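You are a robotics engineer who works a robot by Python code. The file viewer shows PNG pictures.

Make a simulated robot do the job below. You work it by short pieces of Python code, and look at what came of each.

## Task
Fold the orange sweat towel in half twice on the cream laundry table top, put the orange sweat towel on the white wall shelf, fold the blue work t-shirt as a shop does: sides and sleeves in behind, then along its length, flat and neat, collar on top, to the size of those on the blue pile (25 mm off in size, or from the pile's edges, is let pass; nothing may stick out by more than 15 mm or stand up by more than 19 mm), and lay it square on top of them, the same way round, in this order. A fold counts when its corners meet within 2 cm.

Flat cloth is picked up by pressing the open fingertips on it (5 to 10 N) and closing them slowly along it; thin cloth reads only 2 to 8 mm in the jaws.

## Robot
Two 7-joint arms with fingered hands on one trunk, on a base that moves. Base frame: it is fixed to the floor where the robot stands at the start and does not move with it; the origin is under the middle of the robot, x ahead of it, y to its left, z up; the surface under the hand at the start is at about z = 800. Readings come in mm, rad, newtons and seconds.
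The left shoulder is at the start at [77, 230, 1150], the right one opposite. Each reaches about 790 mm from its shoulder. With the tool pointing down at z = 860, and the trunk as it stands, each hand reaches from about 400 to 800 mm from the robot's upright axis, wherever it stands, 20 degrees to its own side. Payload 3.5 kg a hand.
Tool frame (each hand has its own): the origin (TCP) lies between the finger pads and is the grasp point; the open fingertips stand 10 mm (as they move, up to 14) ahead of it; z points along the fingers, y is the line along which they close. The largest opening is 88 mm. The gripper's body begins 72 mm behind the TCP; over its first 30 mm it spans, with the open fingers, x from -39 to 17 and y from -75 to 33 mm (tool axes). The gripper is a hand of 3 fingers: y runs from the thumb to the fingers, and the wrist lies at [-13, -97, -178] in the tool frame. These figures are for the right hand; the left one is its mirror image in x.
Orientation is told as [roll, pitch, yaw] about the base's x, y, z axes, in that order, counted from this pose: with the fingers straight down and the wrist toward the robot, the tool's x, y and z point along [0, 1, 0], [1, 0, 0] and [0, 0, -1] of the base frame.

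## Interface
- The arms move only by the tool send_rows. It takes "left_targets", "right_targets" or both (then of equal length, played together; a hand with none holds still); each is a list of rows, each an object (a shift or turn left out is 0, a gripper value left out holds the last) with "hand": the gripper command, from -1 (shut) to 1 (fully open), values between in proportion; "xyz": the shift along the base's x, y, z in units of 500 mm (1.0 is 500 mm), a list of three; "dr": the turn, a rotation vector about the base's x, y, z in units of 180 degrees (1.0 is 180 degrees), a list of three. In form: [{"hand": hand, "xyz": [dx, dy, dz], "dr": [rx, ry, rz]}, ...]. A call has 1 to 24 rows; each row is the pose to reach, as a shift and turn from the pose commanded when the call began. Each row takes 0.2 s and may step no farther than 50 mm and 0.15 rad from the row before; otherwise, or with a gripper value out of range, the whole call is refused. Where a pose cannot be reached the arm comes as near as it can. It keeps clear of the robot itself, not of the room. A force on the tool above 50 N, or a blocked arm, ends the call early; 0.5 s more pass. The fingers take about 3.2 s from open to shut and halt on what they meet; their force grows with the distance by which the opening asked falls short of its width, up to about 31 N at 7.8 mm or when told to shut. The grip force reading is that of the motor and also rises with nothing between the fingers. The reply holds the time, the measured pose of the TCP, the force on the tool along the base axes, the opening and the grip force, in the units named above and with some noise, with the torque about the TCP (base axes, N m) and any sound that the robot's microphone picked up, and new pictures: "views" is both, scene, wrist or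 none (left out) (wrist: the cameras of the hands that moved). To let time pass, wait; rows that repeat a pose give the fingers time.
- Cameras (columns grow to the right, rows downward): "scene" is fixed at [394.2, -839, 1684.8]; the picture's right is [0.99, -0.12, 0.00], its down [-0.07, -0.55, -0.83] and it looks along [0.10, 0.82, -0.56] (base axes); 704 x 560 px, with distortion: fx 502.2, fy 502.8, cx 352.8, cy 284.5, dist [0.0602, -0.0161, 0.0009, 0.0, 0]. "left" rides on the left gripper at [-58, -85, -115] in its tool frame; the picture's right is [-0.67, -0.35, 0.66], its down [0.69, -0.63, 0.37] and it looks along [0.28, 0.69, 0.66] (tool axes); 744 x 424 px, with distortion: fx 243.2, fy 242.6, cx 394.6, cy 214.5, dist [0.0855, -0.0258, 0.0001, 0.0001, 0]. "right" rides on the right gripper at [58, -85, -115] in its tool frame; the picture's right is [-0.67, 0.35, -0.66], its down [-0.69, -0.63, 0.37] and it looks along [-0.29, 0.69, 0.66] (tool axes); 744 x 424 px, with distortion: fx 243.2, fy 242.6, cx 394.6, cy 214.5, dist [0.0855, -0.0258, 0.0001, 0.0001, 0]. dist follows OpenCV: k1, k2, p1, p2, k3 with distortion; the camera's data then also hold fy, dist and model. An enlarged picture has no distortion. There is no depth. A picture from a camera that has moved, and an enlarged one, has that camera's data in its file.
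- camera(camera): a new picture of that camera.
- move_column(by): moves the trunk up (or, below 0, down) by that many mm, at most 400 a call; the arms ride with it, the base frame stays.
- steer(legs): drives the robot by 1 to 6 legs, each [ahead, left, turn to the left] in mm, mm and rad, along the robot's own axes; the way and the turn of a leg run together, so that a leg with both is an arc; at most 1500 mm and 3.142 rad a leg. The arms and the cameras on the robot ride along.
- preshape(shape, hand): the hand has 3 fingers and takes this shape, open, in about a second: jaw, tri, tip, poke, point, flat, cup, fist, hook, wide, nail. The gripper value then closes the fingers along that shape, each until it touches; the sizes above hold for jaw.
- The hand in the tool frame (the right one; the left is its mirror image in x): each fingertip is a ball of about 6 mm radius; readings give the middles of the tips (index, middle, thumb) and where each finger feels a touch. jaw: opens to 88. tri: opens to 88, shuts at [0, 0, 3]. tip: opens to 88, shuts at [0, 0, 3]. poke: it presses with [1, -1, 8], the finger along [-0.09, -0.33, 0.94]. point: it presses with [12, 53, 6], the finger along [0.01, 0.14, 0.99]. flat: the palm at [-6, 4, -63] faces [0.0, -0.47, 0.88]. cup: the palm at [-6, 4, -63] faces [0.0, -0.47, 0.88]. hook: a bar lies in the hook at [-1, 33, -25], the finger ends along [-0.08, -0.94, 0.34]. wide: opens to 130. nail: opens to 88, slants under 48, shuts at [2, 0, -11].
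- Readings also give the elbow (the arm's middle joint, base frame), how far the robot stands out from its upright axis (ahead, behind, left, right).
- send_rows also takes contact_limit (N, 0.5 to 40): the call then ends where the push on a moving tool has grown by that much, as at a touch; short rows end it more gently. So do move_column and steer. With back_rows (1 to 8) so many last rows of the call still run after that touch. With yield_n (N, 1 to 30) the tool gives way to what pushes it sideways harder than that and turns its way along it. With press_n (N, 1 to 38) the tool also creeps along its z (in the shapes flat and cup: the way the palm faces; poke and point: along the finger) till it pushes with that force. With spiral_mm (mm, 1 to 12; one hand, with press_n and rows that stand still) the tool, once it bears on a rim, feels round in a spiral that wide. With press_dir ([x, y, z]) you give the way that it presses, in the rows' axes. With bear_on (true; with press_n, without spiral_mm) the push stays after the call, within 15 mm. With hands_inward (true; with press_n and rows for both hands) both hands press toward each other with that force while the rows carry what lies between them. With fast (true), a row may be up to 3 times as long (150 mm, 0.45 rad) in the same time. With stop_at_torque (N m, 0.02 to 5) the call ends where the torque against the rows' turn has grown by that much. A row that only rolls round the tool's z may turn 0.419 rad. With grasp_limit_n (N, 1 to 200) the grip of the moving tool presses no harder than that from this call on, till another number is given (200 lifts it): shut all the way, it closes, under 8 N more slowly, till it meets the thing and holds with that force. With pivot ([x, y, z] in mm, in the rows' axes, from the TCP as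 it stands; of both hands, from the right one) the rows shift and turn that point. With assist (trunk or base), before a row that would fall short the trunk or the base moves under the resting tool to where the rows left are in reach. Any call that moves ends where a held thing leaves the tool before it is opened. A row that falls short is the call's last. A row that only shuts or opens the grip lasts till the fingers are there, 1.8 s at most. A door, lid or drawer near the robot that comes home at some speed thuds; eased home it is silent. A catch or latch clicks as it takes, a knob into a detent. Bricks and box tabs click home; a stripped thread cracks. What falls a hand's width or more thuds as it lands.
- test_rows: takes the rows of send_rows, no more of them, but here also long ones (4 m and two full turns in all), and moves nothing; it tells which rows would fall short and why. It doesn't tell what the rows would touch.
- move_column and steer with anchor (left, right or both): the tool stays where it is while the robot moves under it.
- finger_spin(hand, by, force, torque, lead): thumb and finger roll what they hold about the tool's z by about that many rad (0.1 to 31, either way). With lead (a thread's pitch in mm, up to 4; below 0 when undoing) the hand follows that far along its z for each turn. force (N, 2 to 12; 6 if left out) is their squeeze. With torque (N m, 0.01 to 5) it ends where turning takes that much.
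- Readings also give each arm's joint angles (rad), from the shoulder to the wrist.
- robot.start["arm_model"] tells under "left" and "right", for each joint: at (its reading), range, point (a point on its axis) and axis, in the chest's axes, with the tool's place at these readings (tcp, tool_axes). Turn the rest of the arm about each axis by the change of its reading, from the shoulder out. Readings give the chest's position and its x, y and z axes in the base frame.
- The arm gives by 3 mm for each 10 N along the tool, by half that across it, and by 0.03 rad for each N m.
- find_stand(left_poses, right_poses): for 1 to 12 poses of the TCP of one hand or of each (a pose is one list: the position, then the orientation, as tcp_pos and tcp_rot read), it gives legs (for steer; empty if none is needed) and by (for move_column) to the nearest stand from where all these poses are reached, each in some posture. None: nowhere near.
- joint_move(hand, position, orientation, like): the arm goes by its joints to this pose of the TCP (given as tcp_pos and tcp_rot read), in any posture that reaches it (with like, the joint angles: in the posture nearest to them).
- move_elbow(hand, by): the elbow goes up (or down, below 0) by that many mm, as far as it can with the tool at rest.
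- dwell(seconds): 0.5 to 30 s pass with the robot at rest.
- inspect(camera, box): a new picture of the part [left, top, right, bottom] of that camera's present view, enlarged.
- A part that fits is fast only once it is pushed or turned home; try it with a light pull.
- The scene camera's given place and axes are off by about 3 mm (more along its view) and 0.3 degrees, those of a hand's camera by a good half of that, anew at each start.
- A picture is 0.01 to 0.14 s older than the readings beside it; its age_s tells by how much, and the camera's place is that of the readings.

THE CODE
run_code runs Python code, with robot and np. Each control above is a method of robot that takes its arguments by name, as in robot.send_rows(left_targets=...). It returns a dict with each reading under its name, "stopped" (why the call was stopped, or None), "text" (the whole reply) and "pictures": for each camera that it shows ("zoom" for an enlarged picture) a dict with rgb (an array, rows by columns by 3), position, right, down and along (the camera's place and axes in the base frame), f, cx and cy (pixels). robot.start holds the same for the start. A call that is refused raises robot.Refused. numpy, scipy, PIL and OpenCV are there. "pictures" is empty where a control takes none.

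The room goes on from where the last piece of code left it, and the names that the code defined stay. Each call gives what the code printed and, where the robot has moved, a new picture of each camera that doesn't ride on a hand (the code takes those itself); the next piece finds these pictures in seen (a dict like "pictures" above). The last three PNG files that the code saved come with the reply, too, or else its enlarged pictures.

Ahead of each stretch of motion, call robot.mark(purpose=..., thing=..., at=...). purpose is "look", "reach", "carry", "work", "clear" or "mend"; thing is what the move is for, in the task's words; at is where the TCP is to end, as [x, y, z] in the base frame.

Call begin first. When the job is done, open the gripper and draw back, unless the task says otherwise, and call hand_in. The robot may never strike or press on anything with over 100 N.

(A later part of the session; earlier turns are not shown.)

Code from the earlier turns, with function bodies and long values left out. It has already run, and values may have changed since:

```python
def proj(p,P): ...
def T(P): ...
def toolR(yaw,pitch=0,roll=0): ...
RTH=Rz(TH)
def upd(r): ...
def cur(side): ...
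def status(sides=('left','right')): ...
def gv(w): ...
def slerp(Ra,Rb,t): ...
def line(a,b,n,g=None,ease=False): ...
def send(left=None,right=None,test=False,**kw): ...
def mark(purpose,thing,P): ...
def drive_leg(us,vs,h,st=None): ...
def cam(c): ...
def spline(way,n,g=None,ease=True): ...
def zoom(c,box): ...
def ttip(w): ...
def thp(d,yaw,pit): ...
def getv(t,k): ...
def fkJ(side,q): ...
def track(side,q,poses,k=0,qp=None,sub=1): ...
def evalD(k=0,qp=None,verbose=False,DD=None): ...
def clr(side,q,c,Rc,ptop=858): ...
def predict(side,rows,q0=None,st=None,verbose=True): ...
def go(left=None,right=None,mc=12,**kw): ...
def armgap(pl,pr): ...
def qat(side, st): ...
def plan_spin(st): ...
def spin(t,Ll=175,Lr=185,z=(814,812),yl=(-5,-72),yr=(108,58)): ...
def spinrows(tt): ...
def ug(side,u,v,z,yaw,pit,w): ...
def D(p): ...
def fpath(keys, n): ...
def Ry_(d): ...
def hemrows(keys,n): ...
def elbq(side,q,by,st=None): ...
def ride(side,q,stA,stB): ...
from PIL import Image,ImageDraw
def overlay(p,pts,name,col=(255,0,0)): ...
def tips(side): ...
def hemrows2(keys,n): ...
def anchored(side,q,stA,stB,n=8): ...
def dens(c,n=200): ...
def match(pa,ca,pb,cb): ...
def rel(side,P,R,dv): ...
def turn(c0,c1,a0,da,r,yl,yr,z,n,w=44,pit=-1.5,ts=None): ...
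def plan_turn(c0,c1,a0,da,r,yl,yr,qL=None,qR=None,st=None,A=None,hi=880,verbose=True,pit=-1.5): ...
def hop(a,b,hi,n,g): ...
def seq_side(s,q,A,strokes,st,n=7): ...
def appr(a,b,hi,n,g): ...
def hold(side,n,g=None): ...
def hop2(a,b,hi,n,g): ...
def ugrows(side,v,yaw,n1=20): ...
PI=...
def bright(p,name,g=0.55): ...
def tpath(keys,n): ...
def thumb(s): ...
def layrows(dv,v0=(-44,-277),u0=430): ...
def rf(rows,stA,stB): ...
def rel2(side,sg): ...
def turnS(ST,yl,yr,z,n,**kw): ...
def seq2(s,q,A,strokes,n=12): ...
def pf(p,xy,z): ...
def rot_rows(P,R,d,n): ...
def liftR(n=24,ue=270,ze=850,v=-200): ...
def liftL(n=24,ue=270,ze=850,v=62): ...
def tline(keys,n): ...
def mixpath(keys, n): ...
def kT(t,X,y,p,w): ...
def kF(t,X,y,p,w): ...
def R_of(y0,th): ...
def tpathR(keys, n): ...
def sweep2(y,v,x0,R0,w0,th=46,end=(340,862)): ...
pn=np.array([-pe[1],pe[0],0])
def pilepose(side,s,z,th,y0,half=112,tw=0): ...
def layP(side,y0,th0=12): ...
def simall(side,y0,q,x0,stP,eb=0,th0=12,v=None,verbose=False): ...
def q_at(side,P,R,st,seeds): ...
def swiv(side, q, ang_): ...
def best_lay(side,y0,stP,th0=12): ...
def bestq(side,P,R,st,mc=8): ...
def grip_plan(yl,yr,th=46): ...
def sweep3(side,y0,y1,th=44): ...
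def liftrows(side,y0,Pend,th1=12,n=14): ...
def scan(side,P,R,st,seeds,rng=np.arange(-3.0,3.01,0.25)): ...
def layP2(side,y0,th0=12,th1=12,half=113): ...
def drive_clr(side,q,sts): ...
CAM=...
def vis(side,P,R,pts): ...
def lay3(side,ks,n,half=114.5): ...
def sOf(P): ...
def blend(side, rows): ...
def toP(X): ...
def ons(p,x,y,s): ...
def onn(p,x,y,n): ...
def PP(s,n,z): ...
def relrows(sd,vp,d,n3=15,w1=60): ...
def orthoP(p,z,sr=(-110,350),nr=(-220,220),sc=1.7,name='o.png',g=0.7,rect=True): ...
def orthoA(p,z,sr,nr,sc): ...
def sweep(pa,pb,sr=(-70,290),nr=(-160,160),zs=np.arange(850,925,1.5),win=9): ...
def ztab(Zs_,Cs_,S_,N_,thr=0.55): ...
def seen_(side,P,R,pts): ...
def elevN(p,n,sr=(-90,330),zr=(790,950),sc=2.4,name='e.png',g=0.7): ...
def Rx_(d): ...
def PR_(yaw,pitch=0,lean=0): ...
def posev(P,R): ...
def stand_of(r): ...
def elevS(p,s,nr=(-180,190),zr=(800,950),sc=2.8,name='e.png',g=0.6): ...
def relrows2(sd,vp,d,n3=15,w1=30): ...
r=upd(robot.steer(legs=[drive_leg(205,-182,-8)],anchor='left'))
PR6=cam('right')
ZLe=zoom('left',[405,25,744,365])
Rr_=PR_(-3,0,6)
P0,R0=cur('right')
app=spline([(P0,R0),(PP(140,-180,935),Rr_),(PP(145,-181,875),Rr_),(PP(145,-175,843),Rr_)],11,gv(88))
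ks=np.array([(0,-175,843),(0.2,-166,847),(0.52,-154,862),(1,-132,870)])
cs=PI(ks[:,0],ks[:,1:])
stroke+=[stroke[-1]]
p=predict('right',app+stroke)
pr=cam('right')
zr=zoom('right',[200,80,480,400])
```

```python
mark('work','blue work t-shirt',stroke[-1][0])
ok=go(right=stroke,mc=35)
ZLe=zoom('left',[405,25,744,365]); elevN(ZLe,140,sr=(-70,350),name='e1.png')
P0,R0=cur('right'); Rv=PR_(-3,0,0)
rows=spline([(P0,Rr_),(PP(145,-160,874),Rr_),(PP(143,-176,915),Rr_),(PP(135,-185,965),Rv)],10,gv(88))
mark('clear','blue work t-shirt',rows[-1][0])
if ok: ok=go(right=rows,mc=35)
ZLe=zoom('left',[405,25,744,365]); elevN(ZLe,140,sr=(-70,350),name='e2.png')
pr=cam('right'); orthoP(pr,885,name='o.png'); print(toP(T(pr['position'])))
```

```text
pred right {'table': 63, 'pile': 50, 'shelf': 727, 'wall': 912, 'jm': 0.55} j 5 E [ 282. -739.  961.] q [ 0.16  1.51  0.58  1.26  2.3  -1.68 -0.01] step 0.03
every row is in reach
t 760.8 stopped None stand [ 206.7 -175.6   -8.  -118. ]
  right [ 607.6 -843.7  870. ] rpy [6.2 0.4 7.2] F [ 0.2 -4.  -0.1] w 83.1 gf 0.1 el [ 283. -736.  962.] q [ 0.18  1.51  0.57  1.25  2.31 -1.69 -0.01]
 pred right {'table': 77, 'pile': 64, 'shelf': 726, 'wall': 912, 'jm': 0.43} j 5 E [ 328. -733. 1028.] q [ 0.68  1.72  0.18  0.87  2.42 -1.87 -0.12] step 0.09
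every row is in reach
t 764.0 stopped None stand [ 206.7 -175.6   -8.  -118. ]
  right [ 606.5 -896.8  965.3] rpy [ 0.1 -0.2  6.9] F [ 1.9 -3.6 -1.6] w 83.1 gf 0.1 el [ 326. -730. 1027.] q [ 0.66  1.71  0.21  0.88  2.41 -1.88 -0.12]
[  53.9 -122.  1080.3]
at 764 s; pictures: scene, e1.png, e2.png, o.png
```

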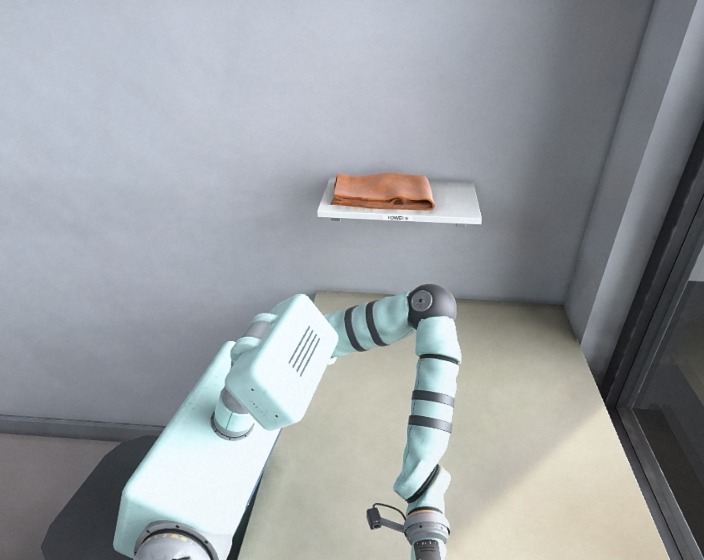

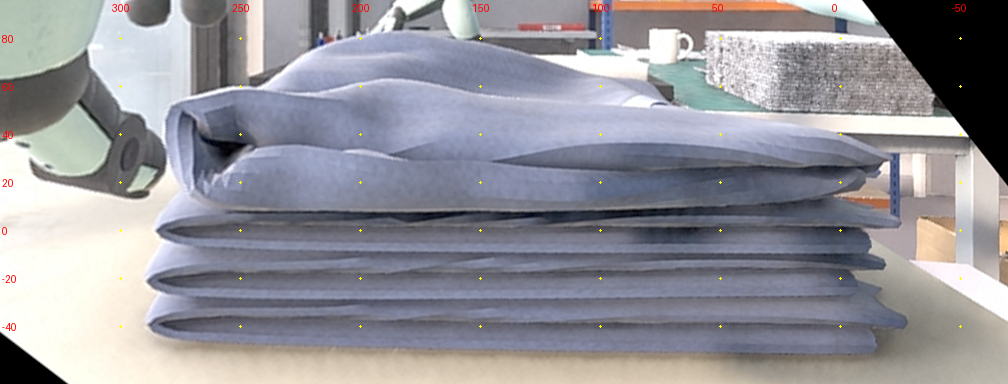

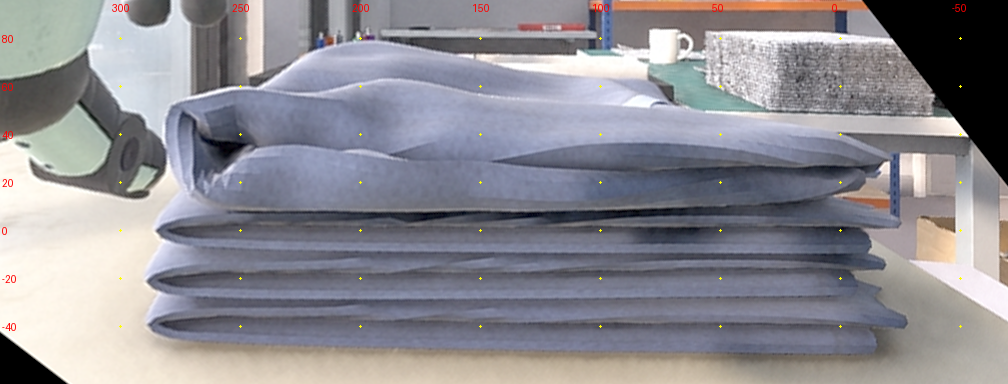

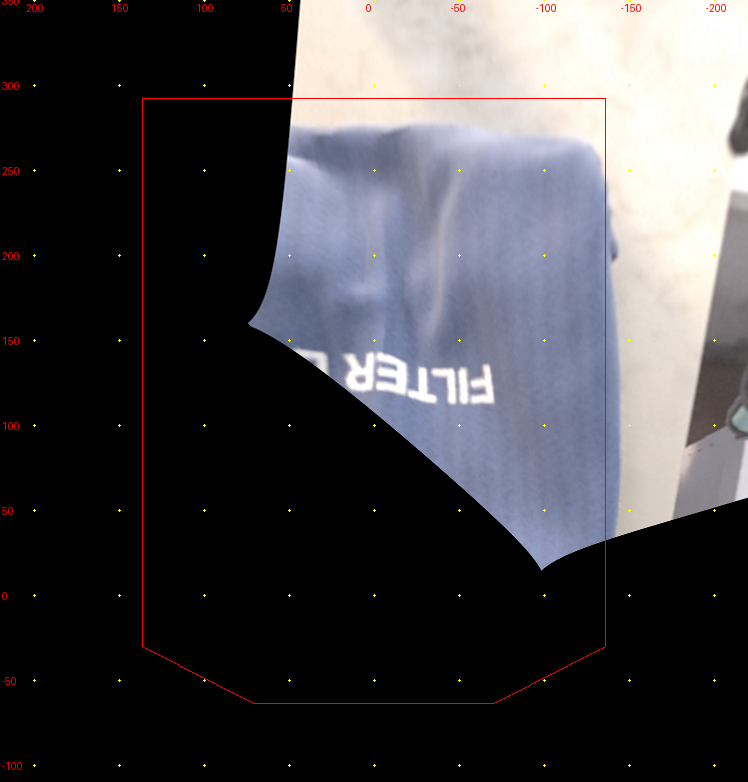

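```python
def zoom_on(c,pts,mg=10):
    p=cam(c); uv=proj(p,np.array(pts)@RTH.T); uv=uv[(uv>-5000).all(1)]
    x0,y0=np.clip(uv.min(0)-mg,0,[743,423]); x1,y1=np.clip(uv.max(0)+mg,0,[744,424])
    return zoom(c,[int(x0),int(y0),int(x1),int(y1)])
reg=[PP(s,n,890) for s in (60,290) for n in (-150,40)]
SA=zoom_on('right',reg); SA0=cam('right')
P0,R0=cur('right')
rows=line((P0,R0),(PP(152,-105,945),PR_(0,0,0)),7,gv(88),ease=True)
mark('reach','blue work t-shirt',PP(152,-105,890))
ok=go(right=rows,mc=35)
SB=zoom_on('right',reg); SB0=cam('right'); bright(SB0,'r.png',0.7)
Zs_,Cs_,S_,N_=sweep(SA,SB,sr=(50,290),nr=(-160,60),zs=np.arange(860,935,1.0),win=8); ztab(Zs_,Cs_,S_,N_,0.45)
```

```text
pred right {'table': 90, 'pile': 76, 'shelf': 726, 'wall': 912, 'jm': 0.45} j 5 E [ 287. -739.  983.] q [ 0.19  1.57  0.73  1.38  2.3  -1.84  0.16] step 0.13
every row is in reach
t 766.4 stopped None stand [ 206.7 -175.6   -8.  -118. ]
  right [ 608.9 -815.1  945. ] rpy [-0.2  0.1  9.9] F [-0.7 -1.9  0. ] w 83.1 gf 0.1 el [ 284. -736.  986.] q [ 0.18  1.57  0.74  1.38  2.3  -1.83  0.16]
    n:   50   30   10  -10  -30  -50  -70  -90 -110 -130 -150
s  280   23   23   25   26   29   17   14    6   23    .    .
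s  260   24   23   25   29   36   40   41   15   32    .   47
s  240   26   25   23   24   32   40   45   34   25    .    .
s  220    .   29   29   25   30   38   45   50   27   53   54
s  200   10   32   27   24   28   36   47   51   55   54    .
s  180   32   35   30   27   27   32   45   51   55   47    .
s  160   29   29   29   24   22   28   42   50   54    .    .
s  140   29   28   28   23   19   22   28   26   17   25    .
s  120    .   27   27   22   19   21   26   27    .    .    .
s  100    .    .    .   22   19   21   25   31    .   36   30
s   80    .    .    .    .    .   21   23    .    .    .    .
s   60    .    .    .    .    .    .    .    .    .    .    .
at 766 s; pictures: scene, r.png
```

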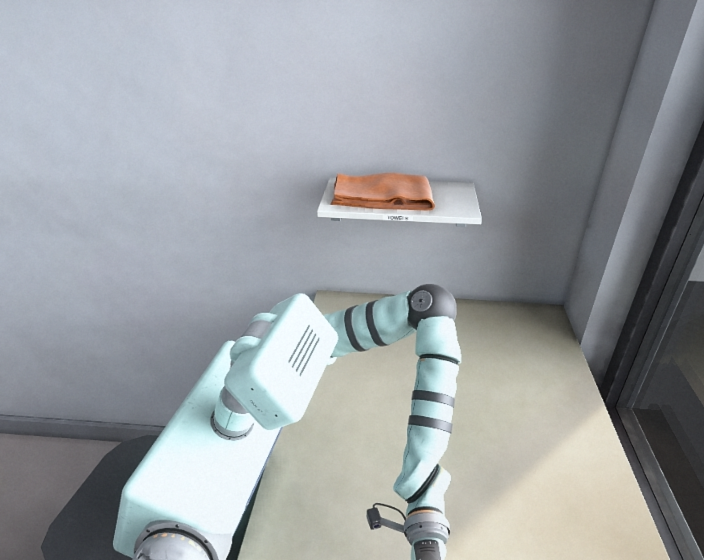

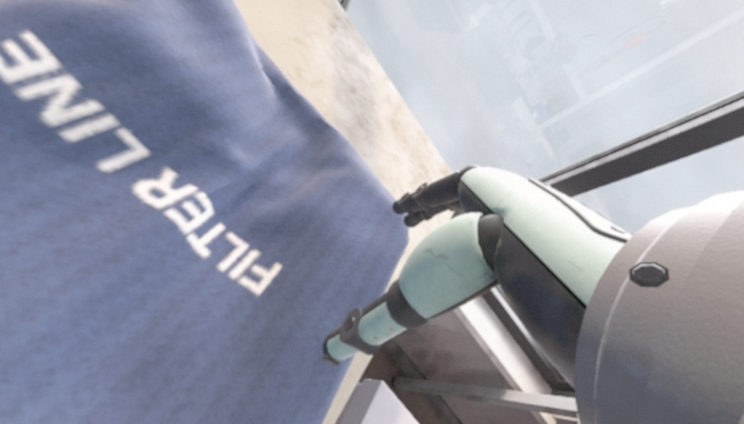

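```python
P0,R0=cur('right'); Rv=PR_(0,0,0)
rows=line((P0,R0),(PP(152,-107,884),Rv),7,gv(88),ease=True)
mark('work','blue work t-shirt',PP(152,-96,876))
ok=go(right=rows,mc=35)
send(right=hold('right',6),press_n=7); status(['right']); print(toP(cur('right')[0]))
P0,R0=cur('right')
send(right=line((P0,R0),(P0+pn*12,R0),7,gv(88)),press_n=7); status(['right']); print(toP(cur('right')[0]))
ZLe=zoom('left',[405,25,744,365]); elevN(ZLe,140,sr=(-70,350),name='e1.png')
P0,R0=cur('right')
rows=spline([(P0,R0),(P0+np.array([0,0,50]),R0),(PP(140,-150,960),Rv),(PP(135,-185,969),PR_(-3,0,0))],13,gv(88))
mark('clear','blue work t-shirt',rows[-1][0])
ok=go(right=rows,mc=35)
ZLe=zoom('left',[405,25,744,365]); elevN(ZLe,140,sr=(-70,350),name='e2.png')
pr=cam('right'); orthoP(pr,885,name='o.png'); print(toP(T(pr['position'])))
```

```text
pred right {'table': 60, 'pile': 58, 'shelf': 726, 'wall': 912, 'jm': 0.57} j 5 E [ 277. -737.  943.] q [ 0.17  1.44  0.69  1.45  2.18 -1.75  0.09] step 0.02
every row is in reach
t 768.3 stopped None stand [ 206.7 -175.6   -8.  -118. ]
  right [ 608.7 -817.3  884.7] rpy [-0.1  0.  10.3] F [ 1.3 -3.2  2.9] w 83.1 gf 0.1 el [ 275. -735.  946.] q [ 0.16  1.44  0.7   1.45  2.18 -1.74  0.08]
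t 770.0 stopped None stand [ 206.7 -175.6   -8.  -118. ]
  right [ 608.6 -817.   881.1] rpy [-0.2 -0.1 10.3] F [ 1.3 -3.5  4.9] w 84.9 gf 0.1 el [ 274. -734.  943.] q [ 0.16  1.43  0.7   1.46  2.17 -1.73  0.08]
[ 151.4 -106.4  881.1]
t 771.9 stopped None stand [ 206.7 -175.6   -8.  -118. ]
  right [ 606.6 -806.6  879.6] rpy [-0.3 -0.4 10. ] F [ 2.3 -6.8  6.7] w 81.0 gf 0.2 el [ 268. -734.  938.] q [ 0.13  1.41  0.72  1.52  2.15 -1.72  0.11]
[151.3 -95.8 879.6]
 pred right {'table': 64, 'pile': 62, 'shelf': 725, 'wall': 911, 'jm': 0.31} j 5 E [ 322. -729. 1049.] q [ 0.69  1.81 -0.02  0.86  2.56 -1.77 -0.21] step 0.22
every row is in reach
t 775.9 stopped None stand [ 206.7 -175.6   -8.  -118. ]
  right [ 606.9 -896.5  966.5] rpy [0.4 0.6 7.3] F [-0.1 -3.3  0.7] w 81.3 gf 0.1 el [ 326. -728. 1038.] q [ 0.73  1.75  0.06  0.86  2.48 -1.85 -0.15]
[  55.6 -122.8 1082.8]
at 776 s; pictures: scene, e1.png, e2.png, o.png
```

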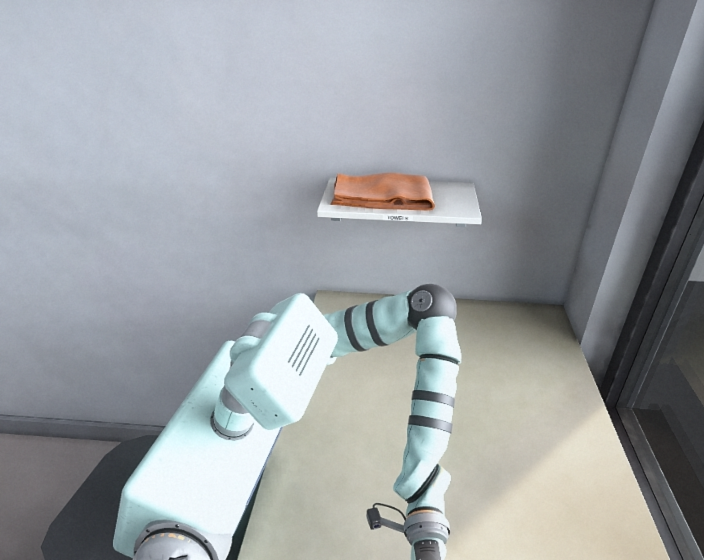

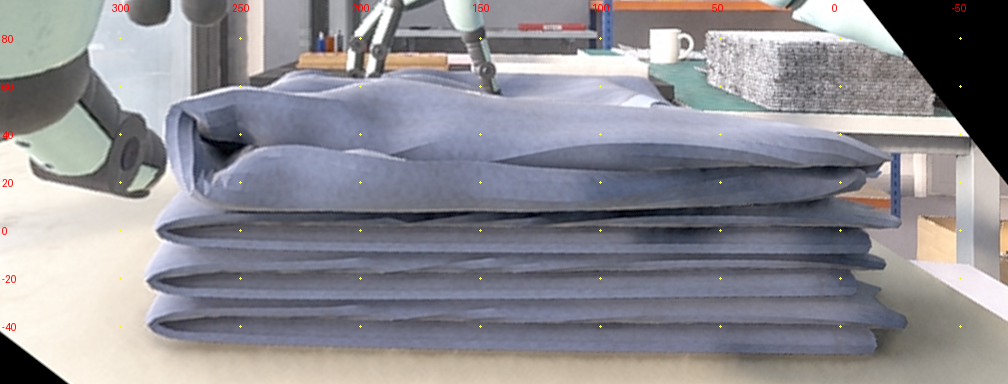

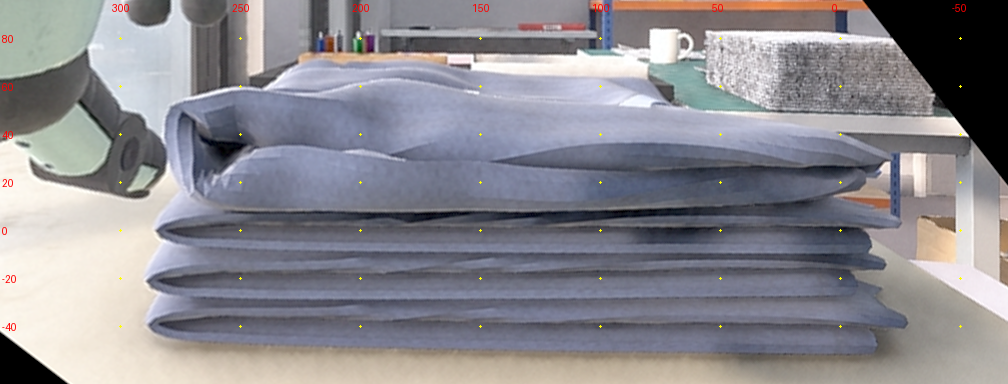

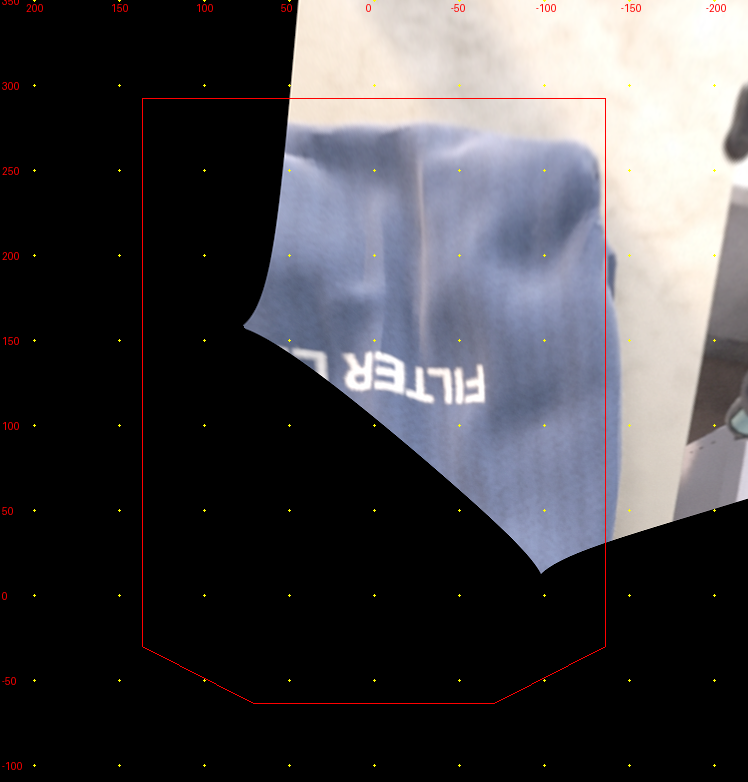

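```python
Rg=PR_(-90,-68); P0,R0=cur('left'); t0=P0+R0@ttip(30)
app=tpathR([(0,t0,R0,30),(0.55,PP(212,205,897),slerp(R0,Rg,0.8),68),(0.85,PP(197,160,886),Rg,86),(1,PP(195,148,875),Rg,86)],14)
drag=tpathR([(0,PP(195,148,875),Rg,86),(0.25,PP(195,139,872.5),Rg,86),(1,PP(195,107,872.5),Rg,86)],12)
p=predict('left',app+drag); print([int(x['table']) for x in p['cs']]); send(left=app+drag[1::2],test=True)
print(toP(drag[-1][0]+Rg@CAM['left'][0]))
```

```text
pred left {'table': 24, 'pile': 107, 'shelf': 261, 'wall': 448, 'jm': 0.42} j 2 E [ 608. -161. 1032.] q [ 2.21  0.01 -1.83  1.29  2.12  0.99 -0.66] step 0.08
[101, 92, 84, 76, 69, 62, 57, 52, 47, 44, 40, 37, 32, 26, 25, 24, 24, 24, 24, 24, 24, 24, 24, 24, 24, 24]
every row is in reach
[137.  228.9 883.2]
at 778 s; pictures: scene
```

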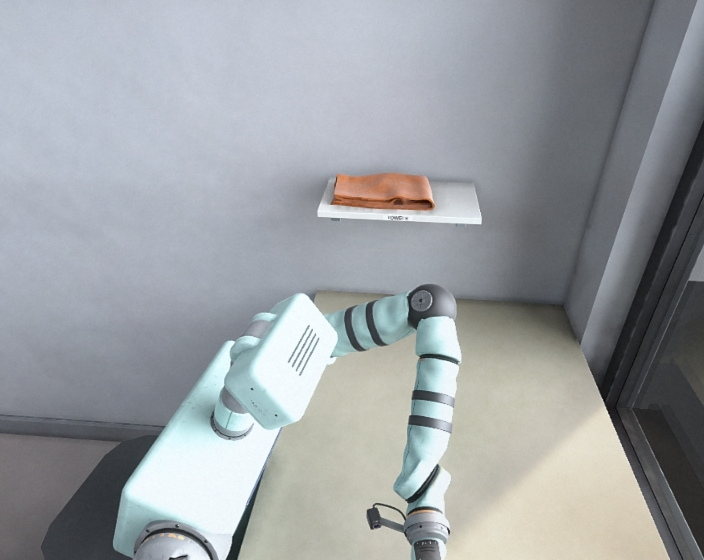

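```python
app=tpathR([(0,t0,R0,30),(0.5,PP(212,200,905),slerp(R0,Rg,0.8),68),(0.76,PP(197,149,899),Rg,86),(0.88,PP(195,144,888),Rg,86),(1,PP(195,139,877),Rg,86)],17)
mark('reach','blue work t-shirt',app[-1][0])
ok=go(left=app,mc=15); print(toP(thumb('left')))
pl=cam('left'); bright(pl,'l.png',0.7); zl=zoom('left',[380,220,620,420]); bright(zl,'a.png',0.6)
```

```text
pred left {'table': 28, 'pile': 139, 'shelf': 260, 'wall': 448, 'jm': 0.52} j 2 E [ 622. -139. 1049.] q [ 2.24  0.12 -1.84  1.48  2.13  1.08 -0.75] step 0.07
every row is in reach
t 782.3 stopped None stand [ 206.7 -175.6   -8.  -118. ]
  left [ 612.3 -584.1  923.3] rpy [ -0.  -67.9 -79.7] F [ 0.3 -0.   1.8] w 82.5 gf 0.0 el [ 627. -129. 1036.] q [ 2.18  0.13 -1.78  1.48  2.12  1.03 -0.8 ]
[195.4 138.3 878.5]
at 783 s; pictures: scene, l.png, a.png
```

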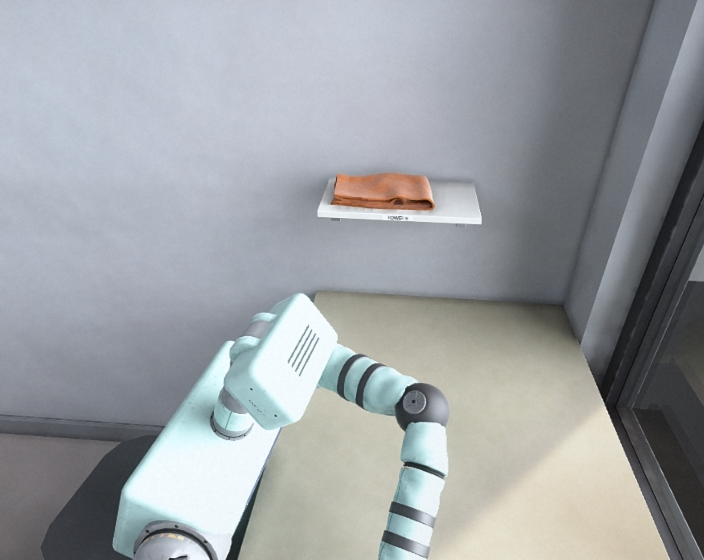

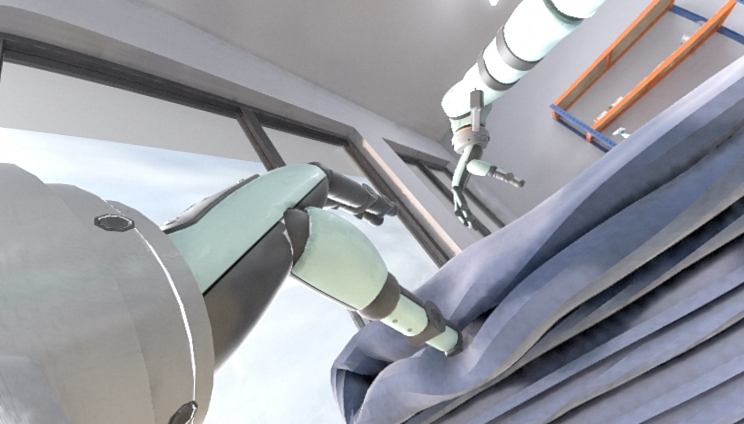

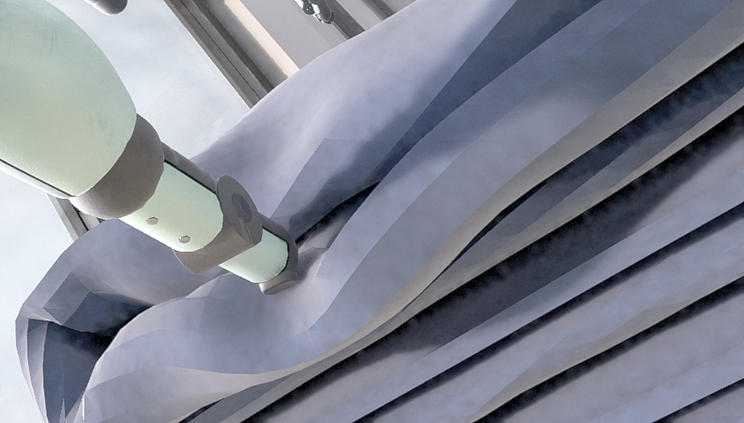

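```python
P0,R0=cur('left'); ks=np.array([(0,0,0),(0.22,-4,-5),(0.4,-10,-6),(1,-33,-6)]); cs=PI(ks[:,0],ks[:,1:])
rows=[(P0+pn*cs(t)[0]+np.array([0,0,cs(t)[1]]),R0,None) for t in np.arange(1,15)/14]
mark('work','blue work t-shirt',rows[-1][0])
ok=go(left=rows,mc=15); print(toP(thumb('left')))
pl=cam('left'); bright(pl,'l.png',0.7)
```

```text
pred left {'table': 21, 'pile': 106, 'shelf': 273, 'wall': 449, 'jm': 0.42} j 2 E [ 613. -158. 1020.] q [ 2.16  0.02 -1.78  1.29  2.11  0.95 -0.71] step 0.02
every row is in reach
t 786.1 stopped None stand [ 206.7 -175.6   -8.  -118. ]
  left [ 617.8 -616.9  917.5] rpy [ -0.1 -67.7 -79.6] F [-0.8  2.1  3. ] w 84.9 gf 0.0 el [ 620. -145.  997.] q [ 2.07  0.04 -1.66  1.29  2.08  0.86 -0.78]
[195.1 105.6 871.6]
at 786 s; pictures: scene, l.png
```

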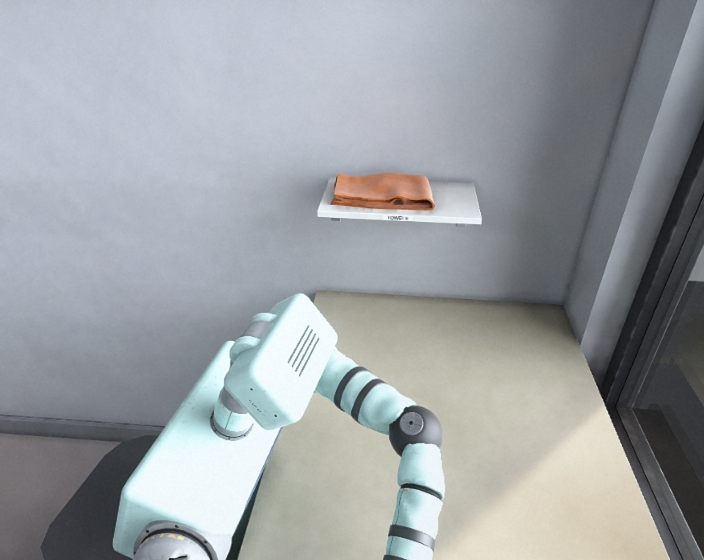

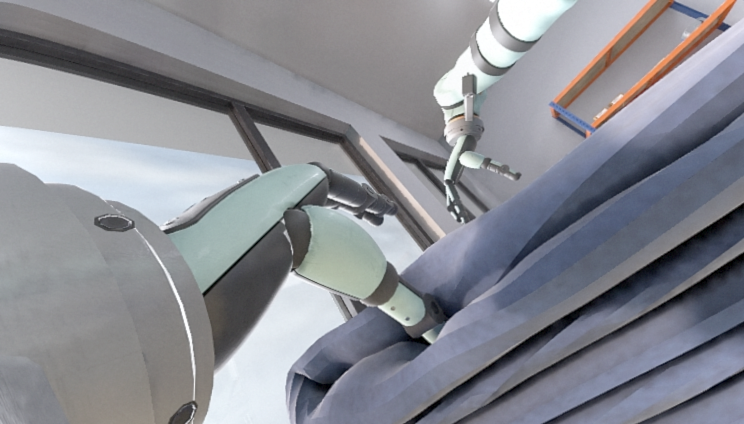

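```python
P0,R0=cur('left'); vp=(PP(250,270,935),toolR(-85,-48))
L=spline([(P0,R0),(P0+np.array([0,0,13])+pn*1,R0),(P0+np.array([0,0,24])+pn*40,R0),(PP(220,215,945),slerp(R0,vp[1],0.5)),vp],20)
L=[(r_[0],r_[1],gv(86 if i<8 else 86-(i-7)*4.6)) for i,r_ in enumerate(L)]
P1,R1=cur('right'); vr=(PP(140,75,968),PR_(0,0,0))
Rr=hold('right',6)+spline([(P1,R1),(PP(138,-50,978),PR_(-1,0,0)),vr],14,gv(70))
mark('clear','blue work t-shirt',vp[0])
pL=predict('left',L); pR=predict('right',Rr); print(armgap(pL,pR))
ok=go(left=L,right=Rr,mc=15)
ZLe=zoom('left',[405,25,744,365]); elevN(ZLe,140,sr=(-70,350),name='e2.png')
pr=cam('right'); bright(pr,'r.png',0.7); orthoP(pr,872,name='o.png'); print(toP(T(pr['position'])))
```

```text
pred left {'table': 32, 'pile': 109, 'shelf': 234, 'wall': 441, 'jm': 0.45} j 2 E [ 658.   28. 1104.] q [ 2.25  0.72 -1.76  2.    2.37  0.53 -0.75] step 0.07
 pred right {'table': 91, 'pile': 85, 'shelf': 726, 'wall': 912, 'jm': 0.34} j 5 E [ 249. -737.  977.] q [-0.07  1.5   1.1   2.09  2.35 -1.88  0.8 ] step 0.34
185.36884765314142
 pred left {'table': 32, 'pile': 109, 'shelf': 234, 'wall': 441, 'jm': 0.45} j 2 E [ 658.   28. 1104.] q [ 2.25  0.72 -1.76  2.    2.37  0.53 -0.75] step 0.07
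 pred right {'table': 91, 'pile': 85, 'shelf': 726, 'wall': 912, 'jm': 0.34} j 5 E [ 249. -737.  977.] q [-0.07  1.5   1.1   2.09  2.35 -1.88  0.8 ] step 0.34
every row is in reach
t 791.6 stopped None stand [ 206.7 -175.6   -8.  -118. ]
  left [ 639.9 -429.   934.9] rpy [ -0.3 -48.2 -85.1] F [1.2 0.2 2. ] w 30.9 gf 0.1 el [ 657.   32. 1102.] q [ 2.25  0.72 -1.76  2.    2.36  0.53 -0.74]
  right [ 565.5 -640.5  968.6] rpy [-0.1 -0.1  9.7] F [ 0.2 -3.6 -1.4] w 70.2 gf 0.1 el [ 252. -734.  973.] q [-0.03  1.49  1.09  2.09  2.36 -1.91  0.82]
[  55.2  133.9 1083.4]
at 792 s; pictures: scene, e2.png, r.png, o.png
```

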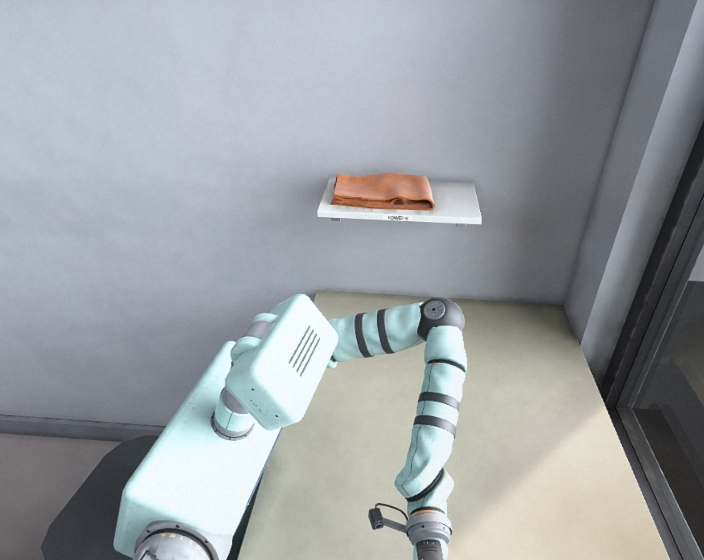

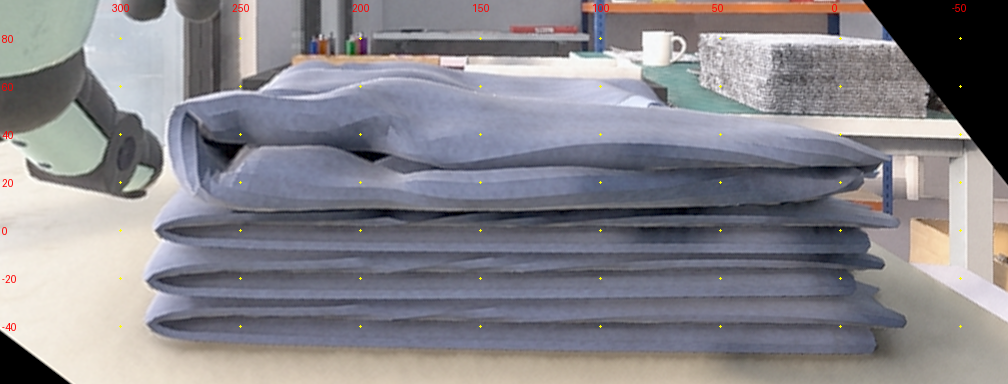

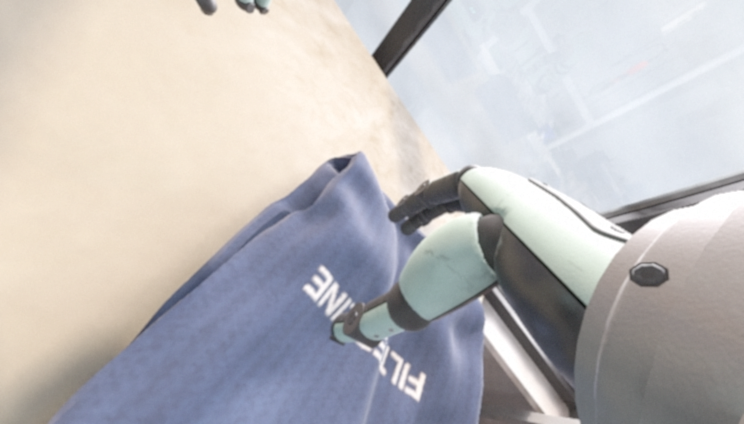

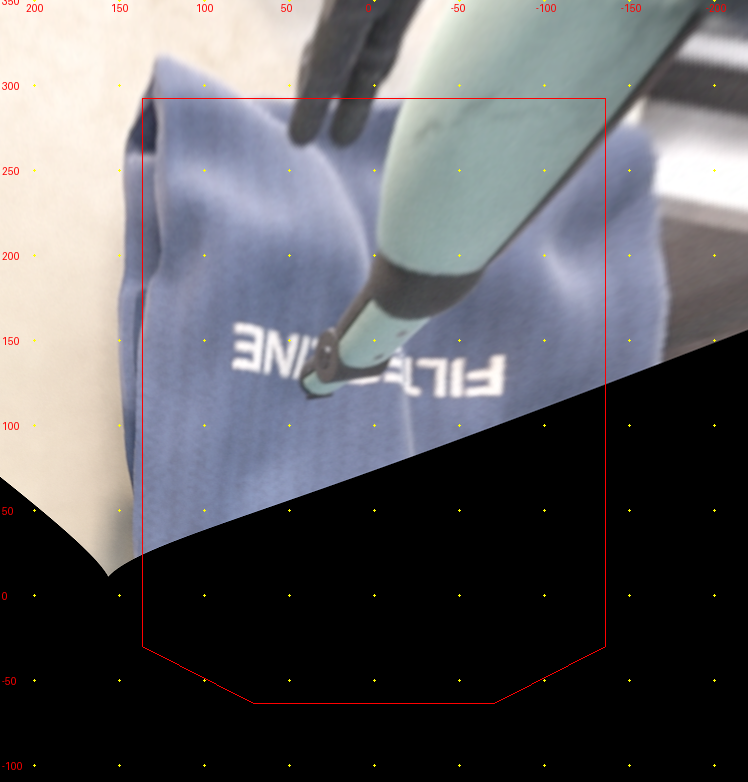

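```python
P0,R0=cur('right'); Rv=PR_(0,0,0)
rows=spline([(P0,R0),(PP(205,84,935),Rv),(PP(213,88,905),Rv),(PP(213,94,896),Rv),(PP(213,104,887),Rv),(PP(213,105,882),Rv)],15,gv(60))
mark('work','blue work t-shirt',rows[-1][0])
ok=go(right=rows,mc=35)
send(right=hold('right',7),press_n=7); status(['right']); print(toP(cur('right')[0]))
ZLe=zoom('left',[405,25,744,365]); elevN(ZLe,140,sr=(-70,350),name='e1.png')
P0,R0=cur('right')
rows=spline([(P0,R0),(P0+np.array([0,0,50]),R0),(PP(175,85,962),Rv),(PP(140,75,971),Rv)],11,gv(60))
mark('clear','blue work t-shirt',rows[-1][0])
ok=go(right=rows,mc=35)
ZLe=zoom('left',[405,25,744,365]); elevN(ZLe,140,sr=(-70,350),name='e2.png')
pr=cam('right'); orthoP(pr,872,name='o.png'); print(toP(T(pr['position'])))
```

```text
pred right {'table': 93, 'pile': 83, 'shelf': 726, 'wall': 911, 'jm': 0.36} j 4 E [ 280. -737.  996.] q [ 0.04  1.62  0.61  2.16  1.95 -1.39  0.75] step 0.05
every row is in reach
t 795.1 stopped None stand [ 206.7 -175.6   -8.  -118. ]
  right [ 632.4 -597.5  883.5] rpy [-0.1  0.  10.3] F [ 1.1 -3.4  3.7] w 60.9 gf 0.0 el [ 280. -736.  993.] q [ 0.07  1.61  0.6   2.16  1.96 -1.41  0.75]
t 796.7 stopped None stand [ 206.7 -175.6   -8.  -118. ]
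  right [ 632.5 -597.4  880.5] rpy [-0.1 -0.1 10.3] F [ 1.2 -4.2  5.7] w 59.1 gf 0.1 el [ 279. -735.  991.] q [ 0.07  1.61  0.59  2.16  1.94 -1.4   0.75]
[213.1 105.7 880.5]
 pred right {'table': 93, 'pile': 81, 'shelf': 726, 'wall': 911, 'jm': 0.37} j 4 E [ 257. -737.  971.] q [ 0.01  1.49  1.07  2.08  2.37 -1.94  0.83] step 0.09
every row is in reach
t 799.3 stopped None stand [ 206.7 -175.6   -8.  -118. ]
  right [ 565.1 -640.2  969.2] rpy [ 0.  -0.1  9.8] F [ 0.2 -1.7  0.4] w 58.2 gf 0.1 el [ 254. -735.  970.] q [-0.    1.48  1.08  2.09  2.36 -1.93  0.83]
[  54.9  133.8 1084.2]
at 799 s; pictures: scene, e1.png, e2.png, o.png
```

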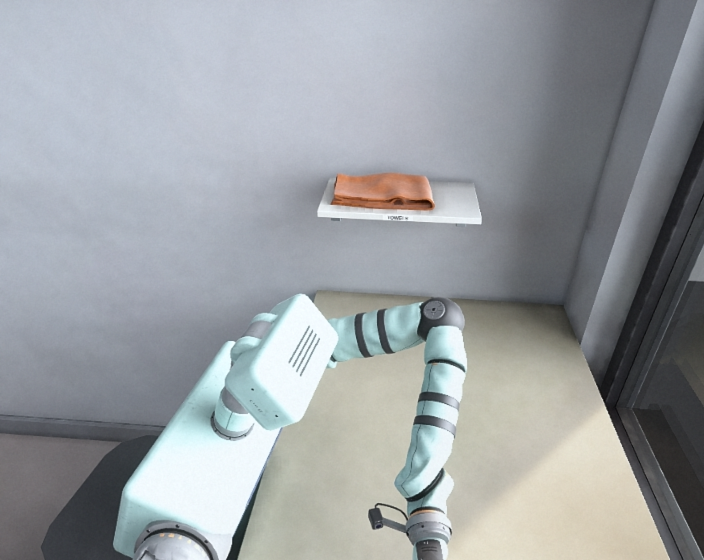

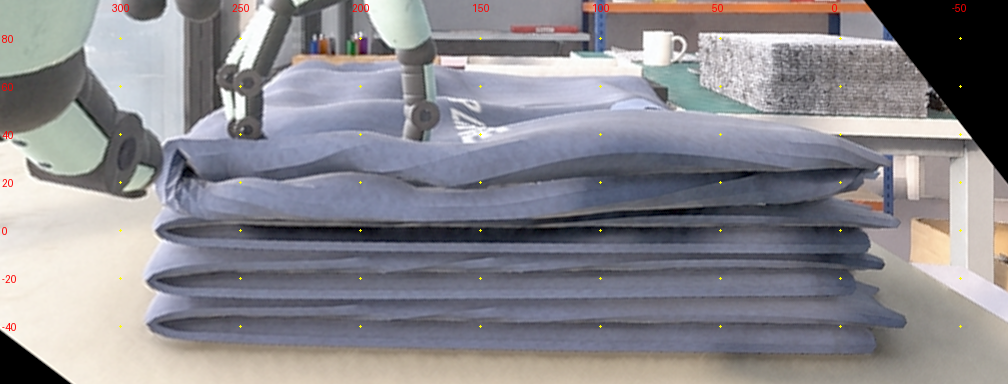

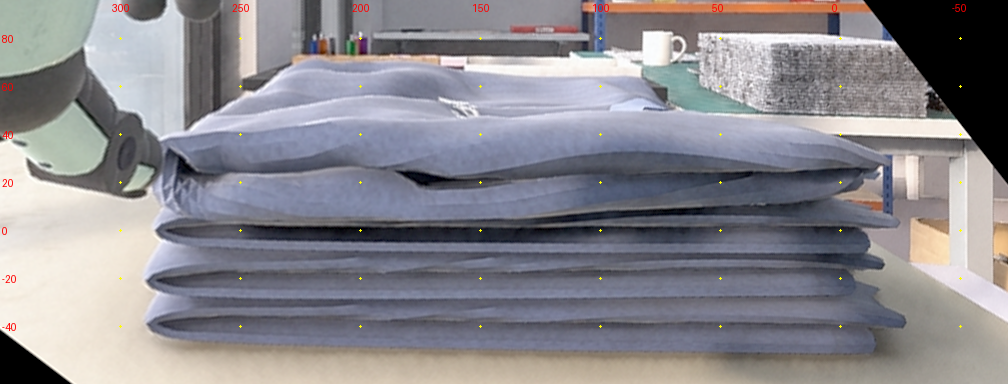

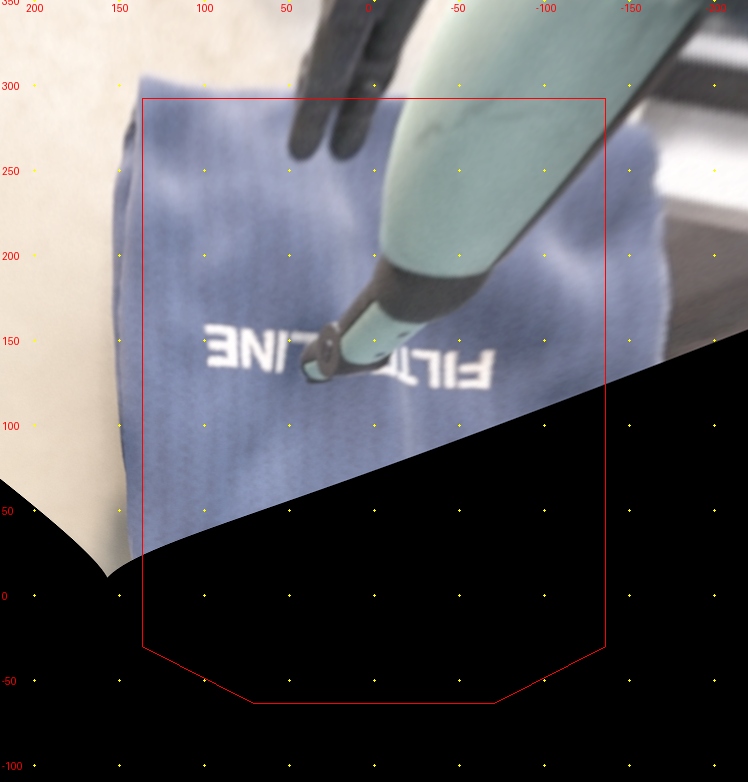

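```python
print(status(['left','right']) if True else '')
```

```text
t 799.3 stopped None stand [ 206.7 -175.6   -8.  -118. ]
  left [ 639.7 -429.   935. ] rpy [ -0.3 -48.2 -85.1] F [1.1 0.2 2.1] w 30.9 gf 0.0 el [ 657.   32. 1102.] q [ 2.25  0.72 -1.76  2.    2.36  0.53 -0.74]
  right [ 565.1 -640.2  969.2] rpy [ 0.  -0.1  9.8] F [ 0.2 -1.7  0.4] w 58.2 gf 0.1 el [ 254. -735.  970.] q [-0.    1.48  1.08  2.09  2.36 -1.93  0.83]
None
at 799 s; pictures: none, as the robot has not moved
```

```python
pr=cam('right'); orthoP(pr,885,name='o1.png')
pl=zoom('left',[405,25,744,365]); elevN(pl,140,sr=(-70,350),name='e1.png')
ps=cam('scene'); Image.fromarray(np.array(ps['rgb']).astype('uint8')).save('s1.png')
```

```text
at 799 s; pictures: o1.png, e1.png, s1.png
```

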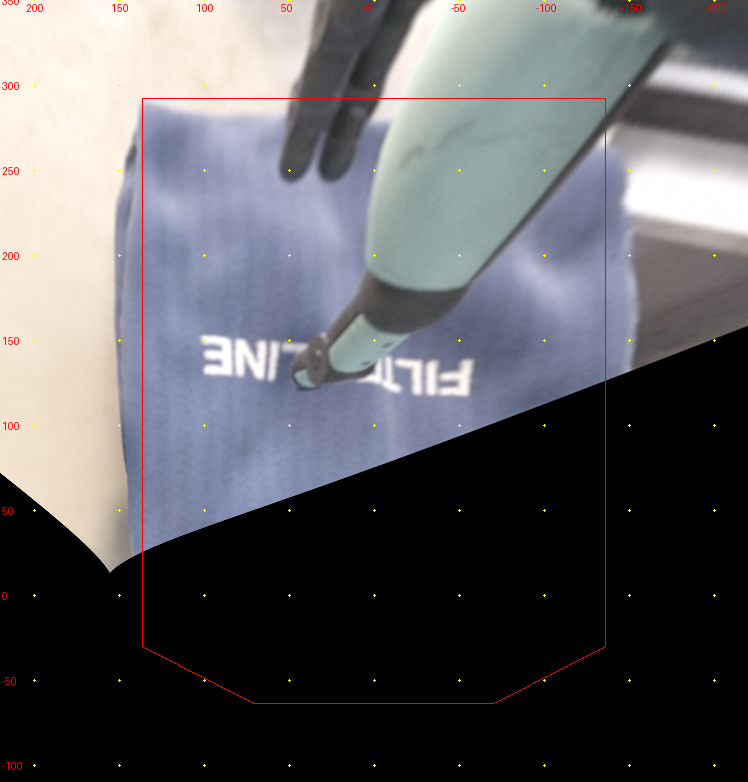

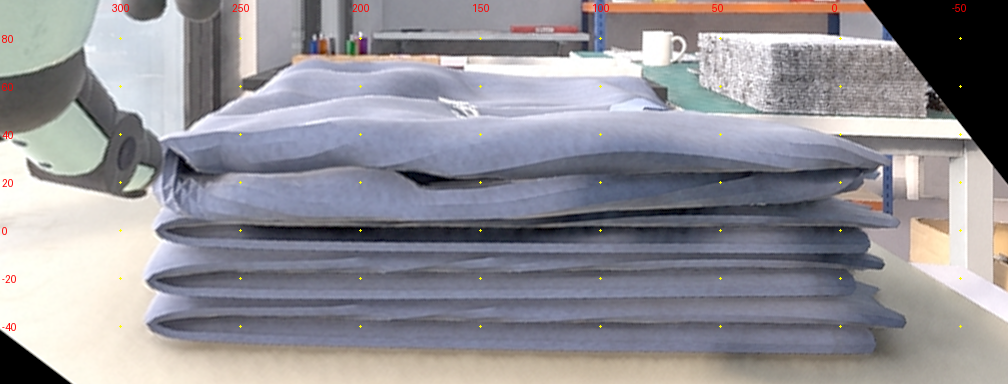

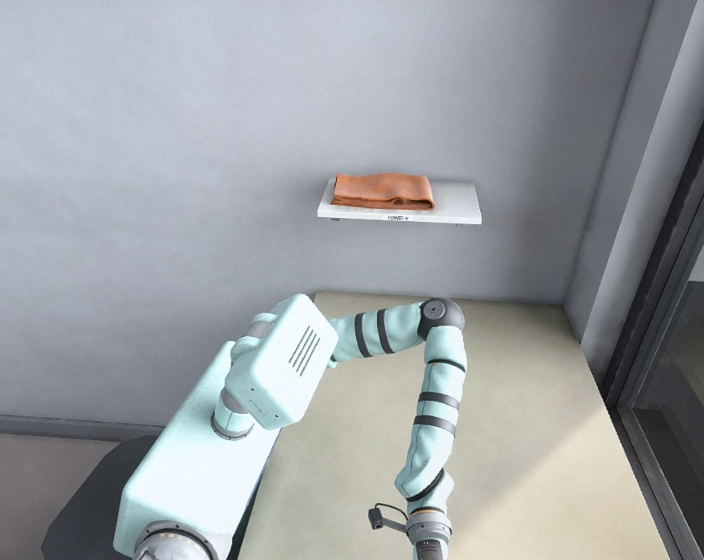

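```python
print(toP(RTH.T@np.array(pl['position'])), toP(RTH.T@np.array(pr['position'])))
```

```text
[204.5 418.  948.5] [  54.9  133.8 1084.2]
at 799 s; pictures: none, as the robot has not moved
```

```python
Rk=PR_(5,0,-15); s0=170
a=cur('right')
r1=spline([a,(PP(s0-5,160,945),Rk),(PP(s0,182,890),Rk),(PP(s0,182,840),Rk)],9,gv(88))
r2=spline([(PP(s0,182,840),Rk),(PP(s0,153,862),Rk),(PP(s0,135,868),Rk),(PP(s0,119,870),Rk)],8,gv(88),ease=False)
pp=predict('right',r1+r2); ph=predict('left',hold('left',len(r1+r2)))
print(armgap(ph,pp))
send(right=r1+r2,test=True)
```

```text
pred right {'table': 93, 'pile': 84, 'shelf': 726, 'wall': 911, 'jm': -0.08} j 4 E [ 255. -737.  976.] q [-0.09  1.53  0.78  2.42  1.8  -1.57  0.8 ] step 0.12
 pred left {'table': 108, 'pile': 299, 'shelf': 234, 'wall': 440, 'jm': 0.5} j 5 E [ 659.   29. 1102.] q [ 2.25  0.72 -1.76  1.99  2.36  0.53 -0.74] step 0.01
232.27675494569291
right hand would fall short: row 8, 9, 10 (row 8: joint 4 at its end (1 is at the shoulder); short by 11.0 mm and 0.0 rad; another posture of the arm reaches the last pose; with assist the robot looks for a place from which the rows are in reach)
at 799 s; pictures: scene
```

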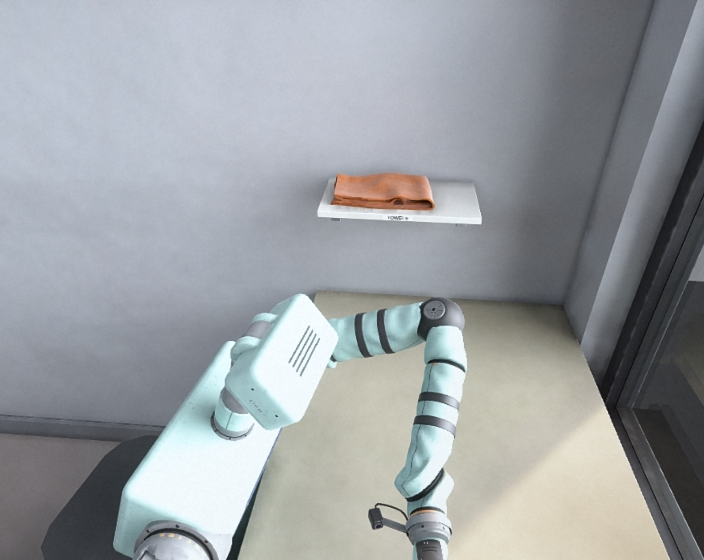

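```python
for s0,yw,ln in [(185,7,-15),(180,10,-15),(175,12,-12),(185,5,-10),(190,7,-15)]:
    Rk=PR_(yw,0,ln)
    r1=spline([a,(PP(s0-5,160,945),Rk),(PP(s0,182,890),Rk),(PP(s0,182,840),Rk)],9,gv(88))
    r2=spline([(PP(s0,182,840),Rk),(PP(s0,153,862),Rk),(PP(s0,135,868),Rk),(PP(s0,119,870),Rk)],8,gv(88),ease=False)
    print(s0,yw,ln); pp=predict('right',r1+r2)
    Rt=Rk; 
    for nm,y in (('thumb',-50),('fingers',50)):
        print('  ',nm,np.round(toP(r2[-1][0]+Rt@np.array([0,y,2]))))
```

```text
185 7 -15
 pred right {'table': 93, 'pile': 84, 'shelf': 726, 'wall': 911, 'jm': -0.02} j 4 E [ 266. -737.  994.] q [-0.07  1.6   0.72  2.37  1.79 -1.49  0.76] step 0.12
   thumb [135. 113. 870.]
   fingers [235. 124. 866.]
180 10 -15
 pred right {'table': 93, 'pile': 83, 'shelf': 726, 'wall': 911, 'jm': -0.02} j 4 E [ 263. -737.  985.] q [-0.06  1.57  0.73  2.36  1.84 -1.51  0.68] step 0.12
   thumb [131. 110. 870.]
   fingers [229. 127. 866.]
175 12 -12
 pred right {'table': 91, 'pile': 80, 'shelf': 726, 'wall': 911, 'jm': -0.01} j 4 E [ 259. -737.  969.] q [-0.04  1.51  0.74  2.34  1.92 -1.54  0.62] step 0.12
   thumb [126. 108. 870.]
   fingers [224. 129. 866.]
185 5 -10
 pred right {'table': 93, 'pile': 83, 'shelf': 726, 'wall': 911, 'jm': -0.0} j 4 E [ 263. -737.  984.] q [-0.06  1.57  0.73  2.34  1.84 -1.48  0.76] step 0.12
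   thumb [135. 114. 869.]
   fingers [235. 123. 867.]
190 7 -15
 pred right {'table': 93, 'pile': 84, 'shelf': 726, 'wall': 911, 'jm': -0.01} j 4 E [ 270. -737. 1001.] q [-0.07  1.63  0.71  2.35  1.78 -1.46  0.75] step 0.12
   thumb [140. 113. 870.]
   fingers [240. 124. 866.]
at 799 s; pictures: none, as the robot has not moved
```

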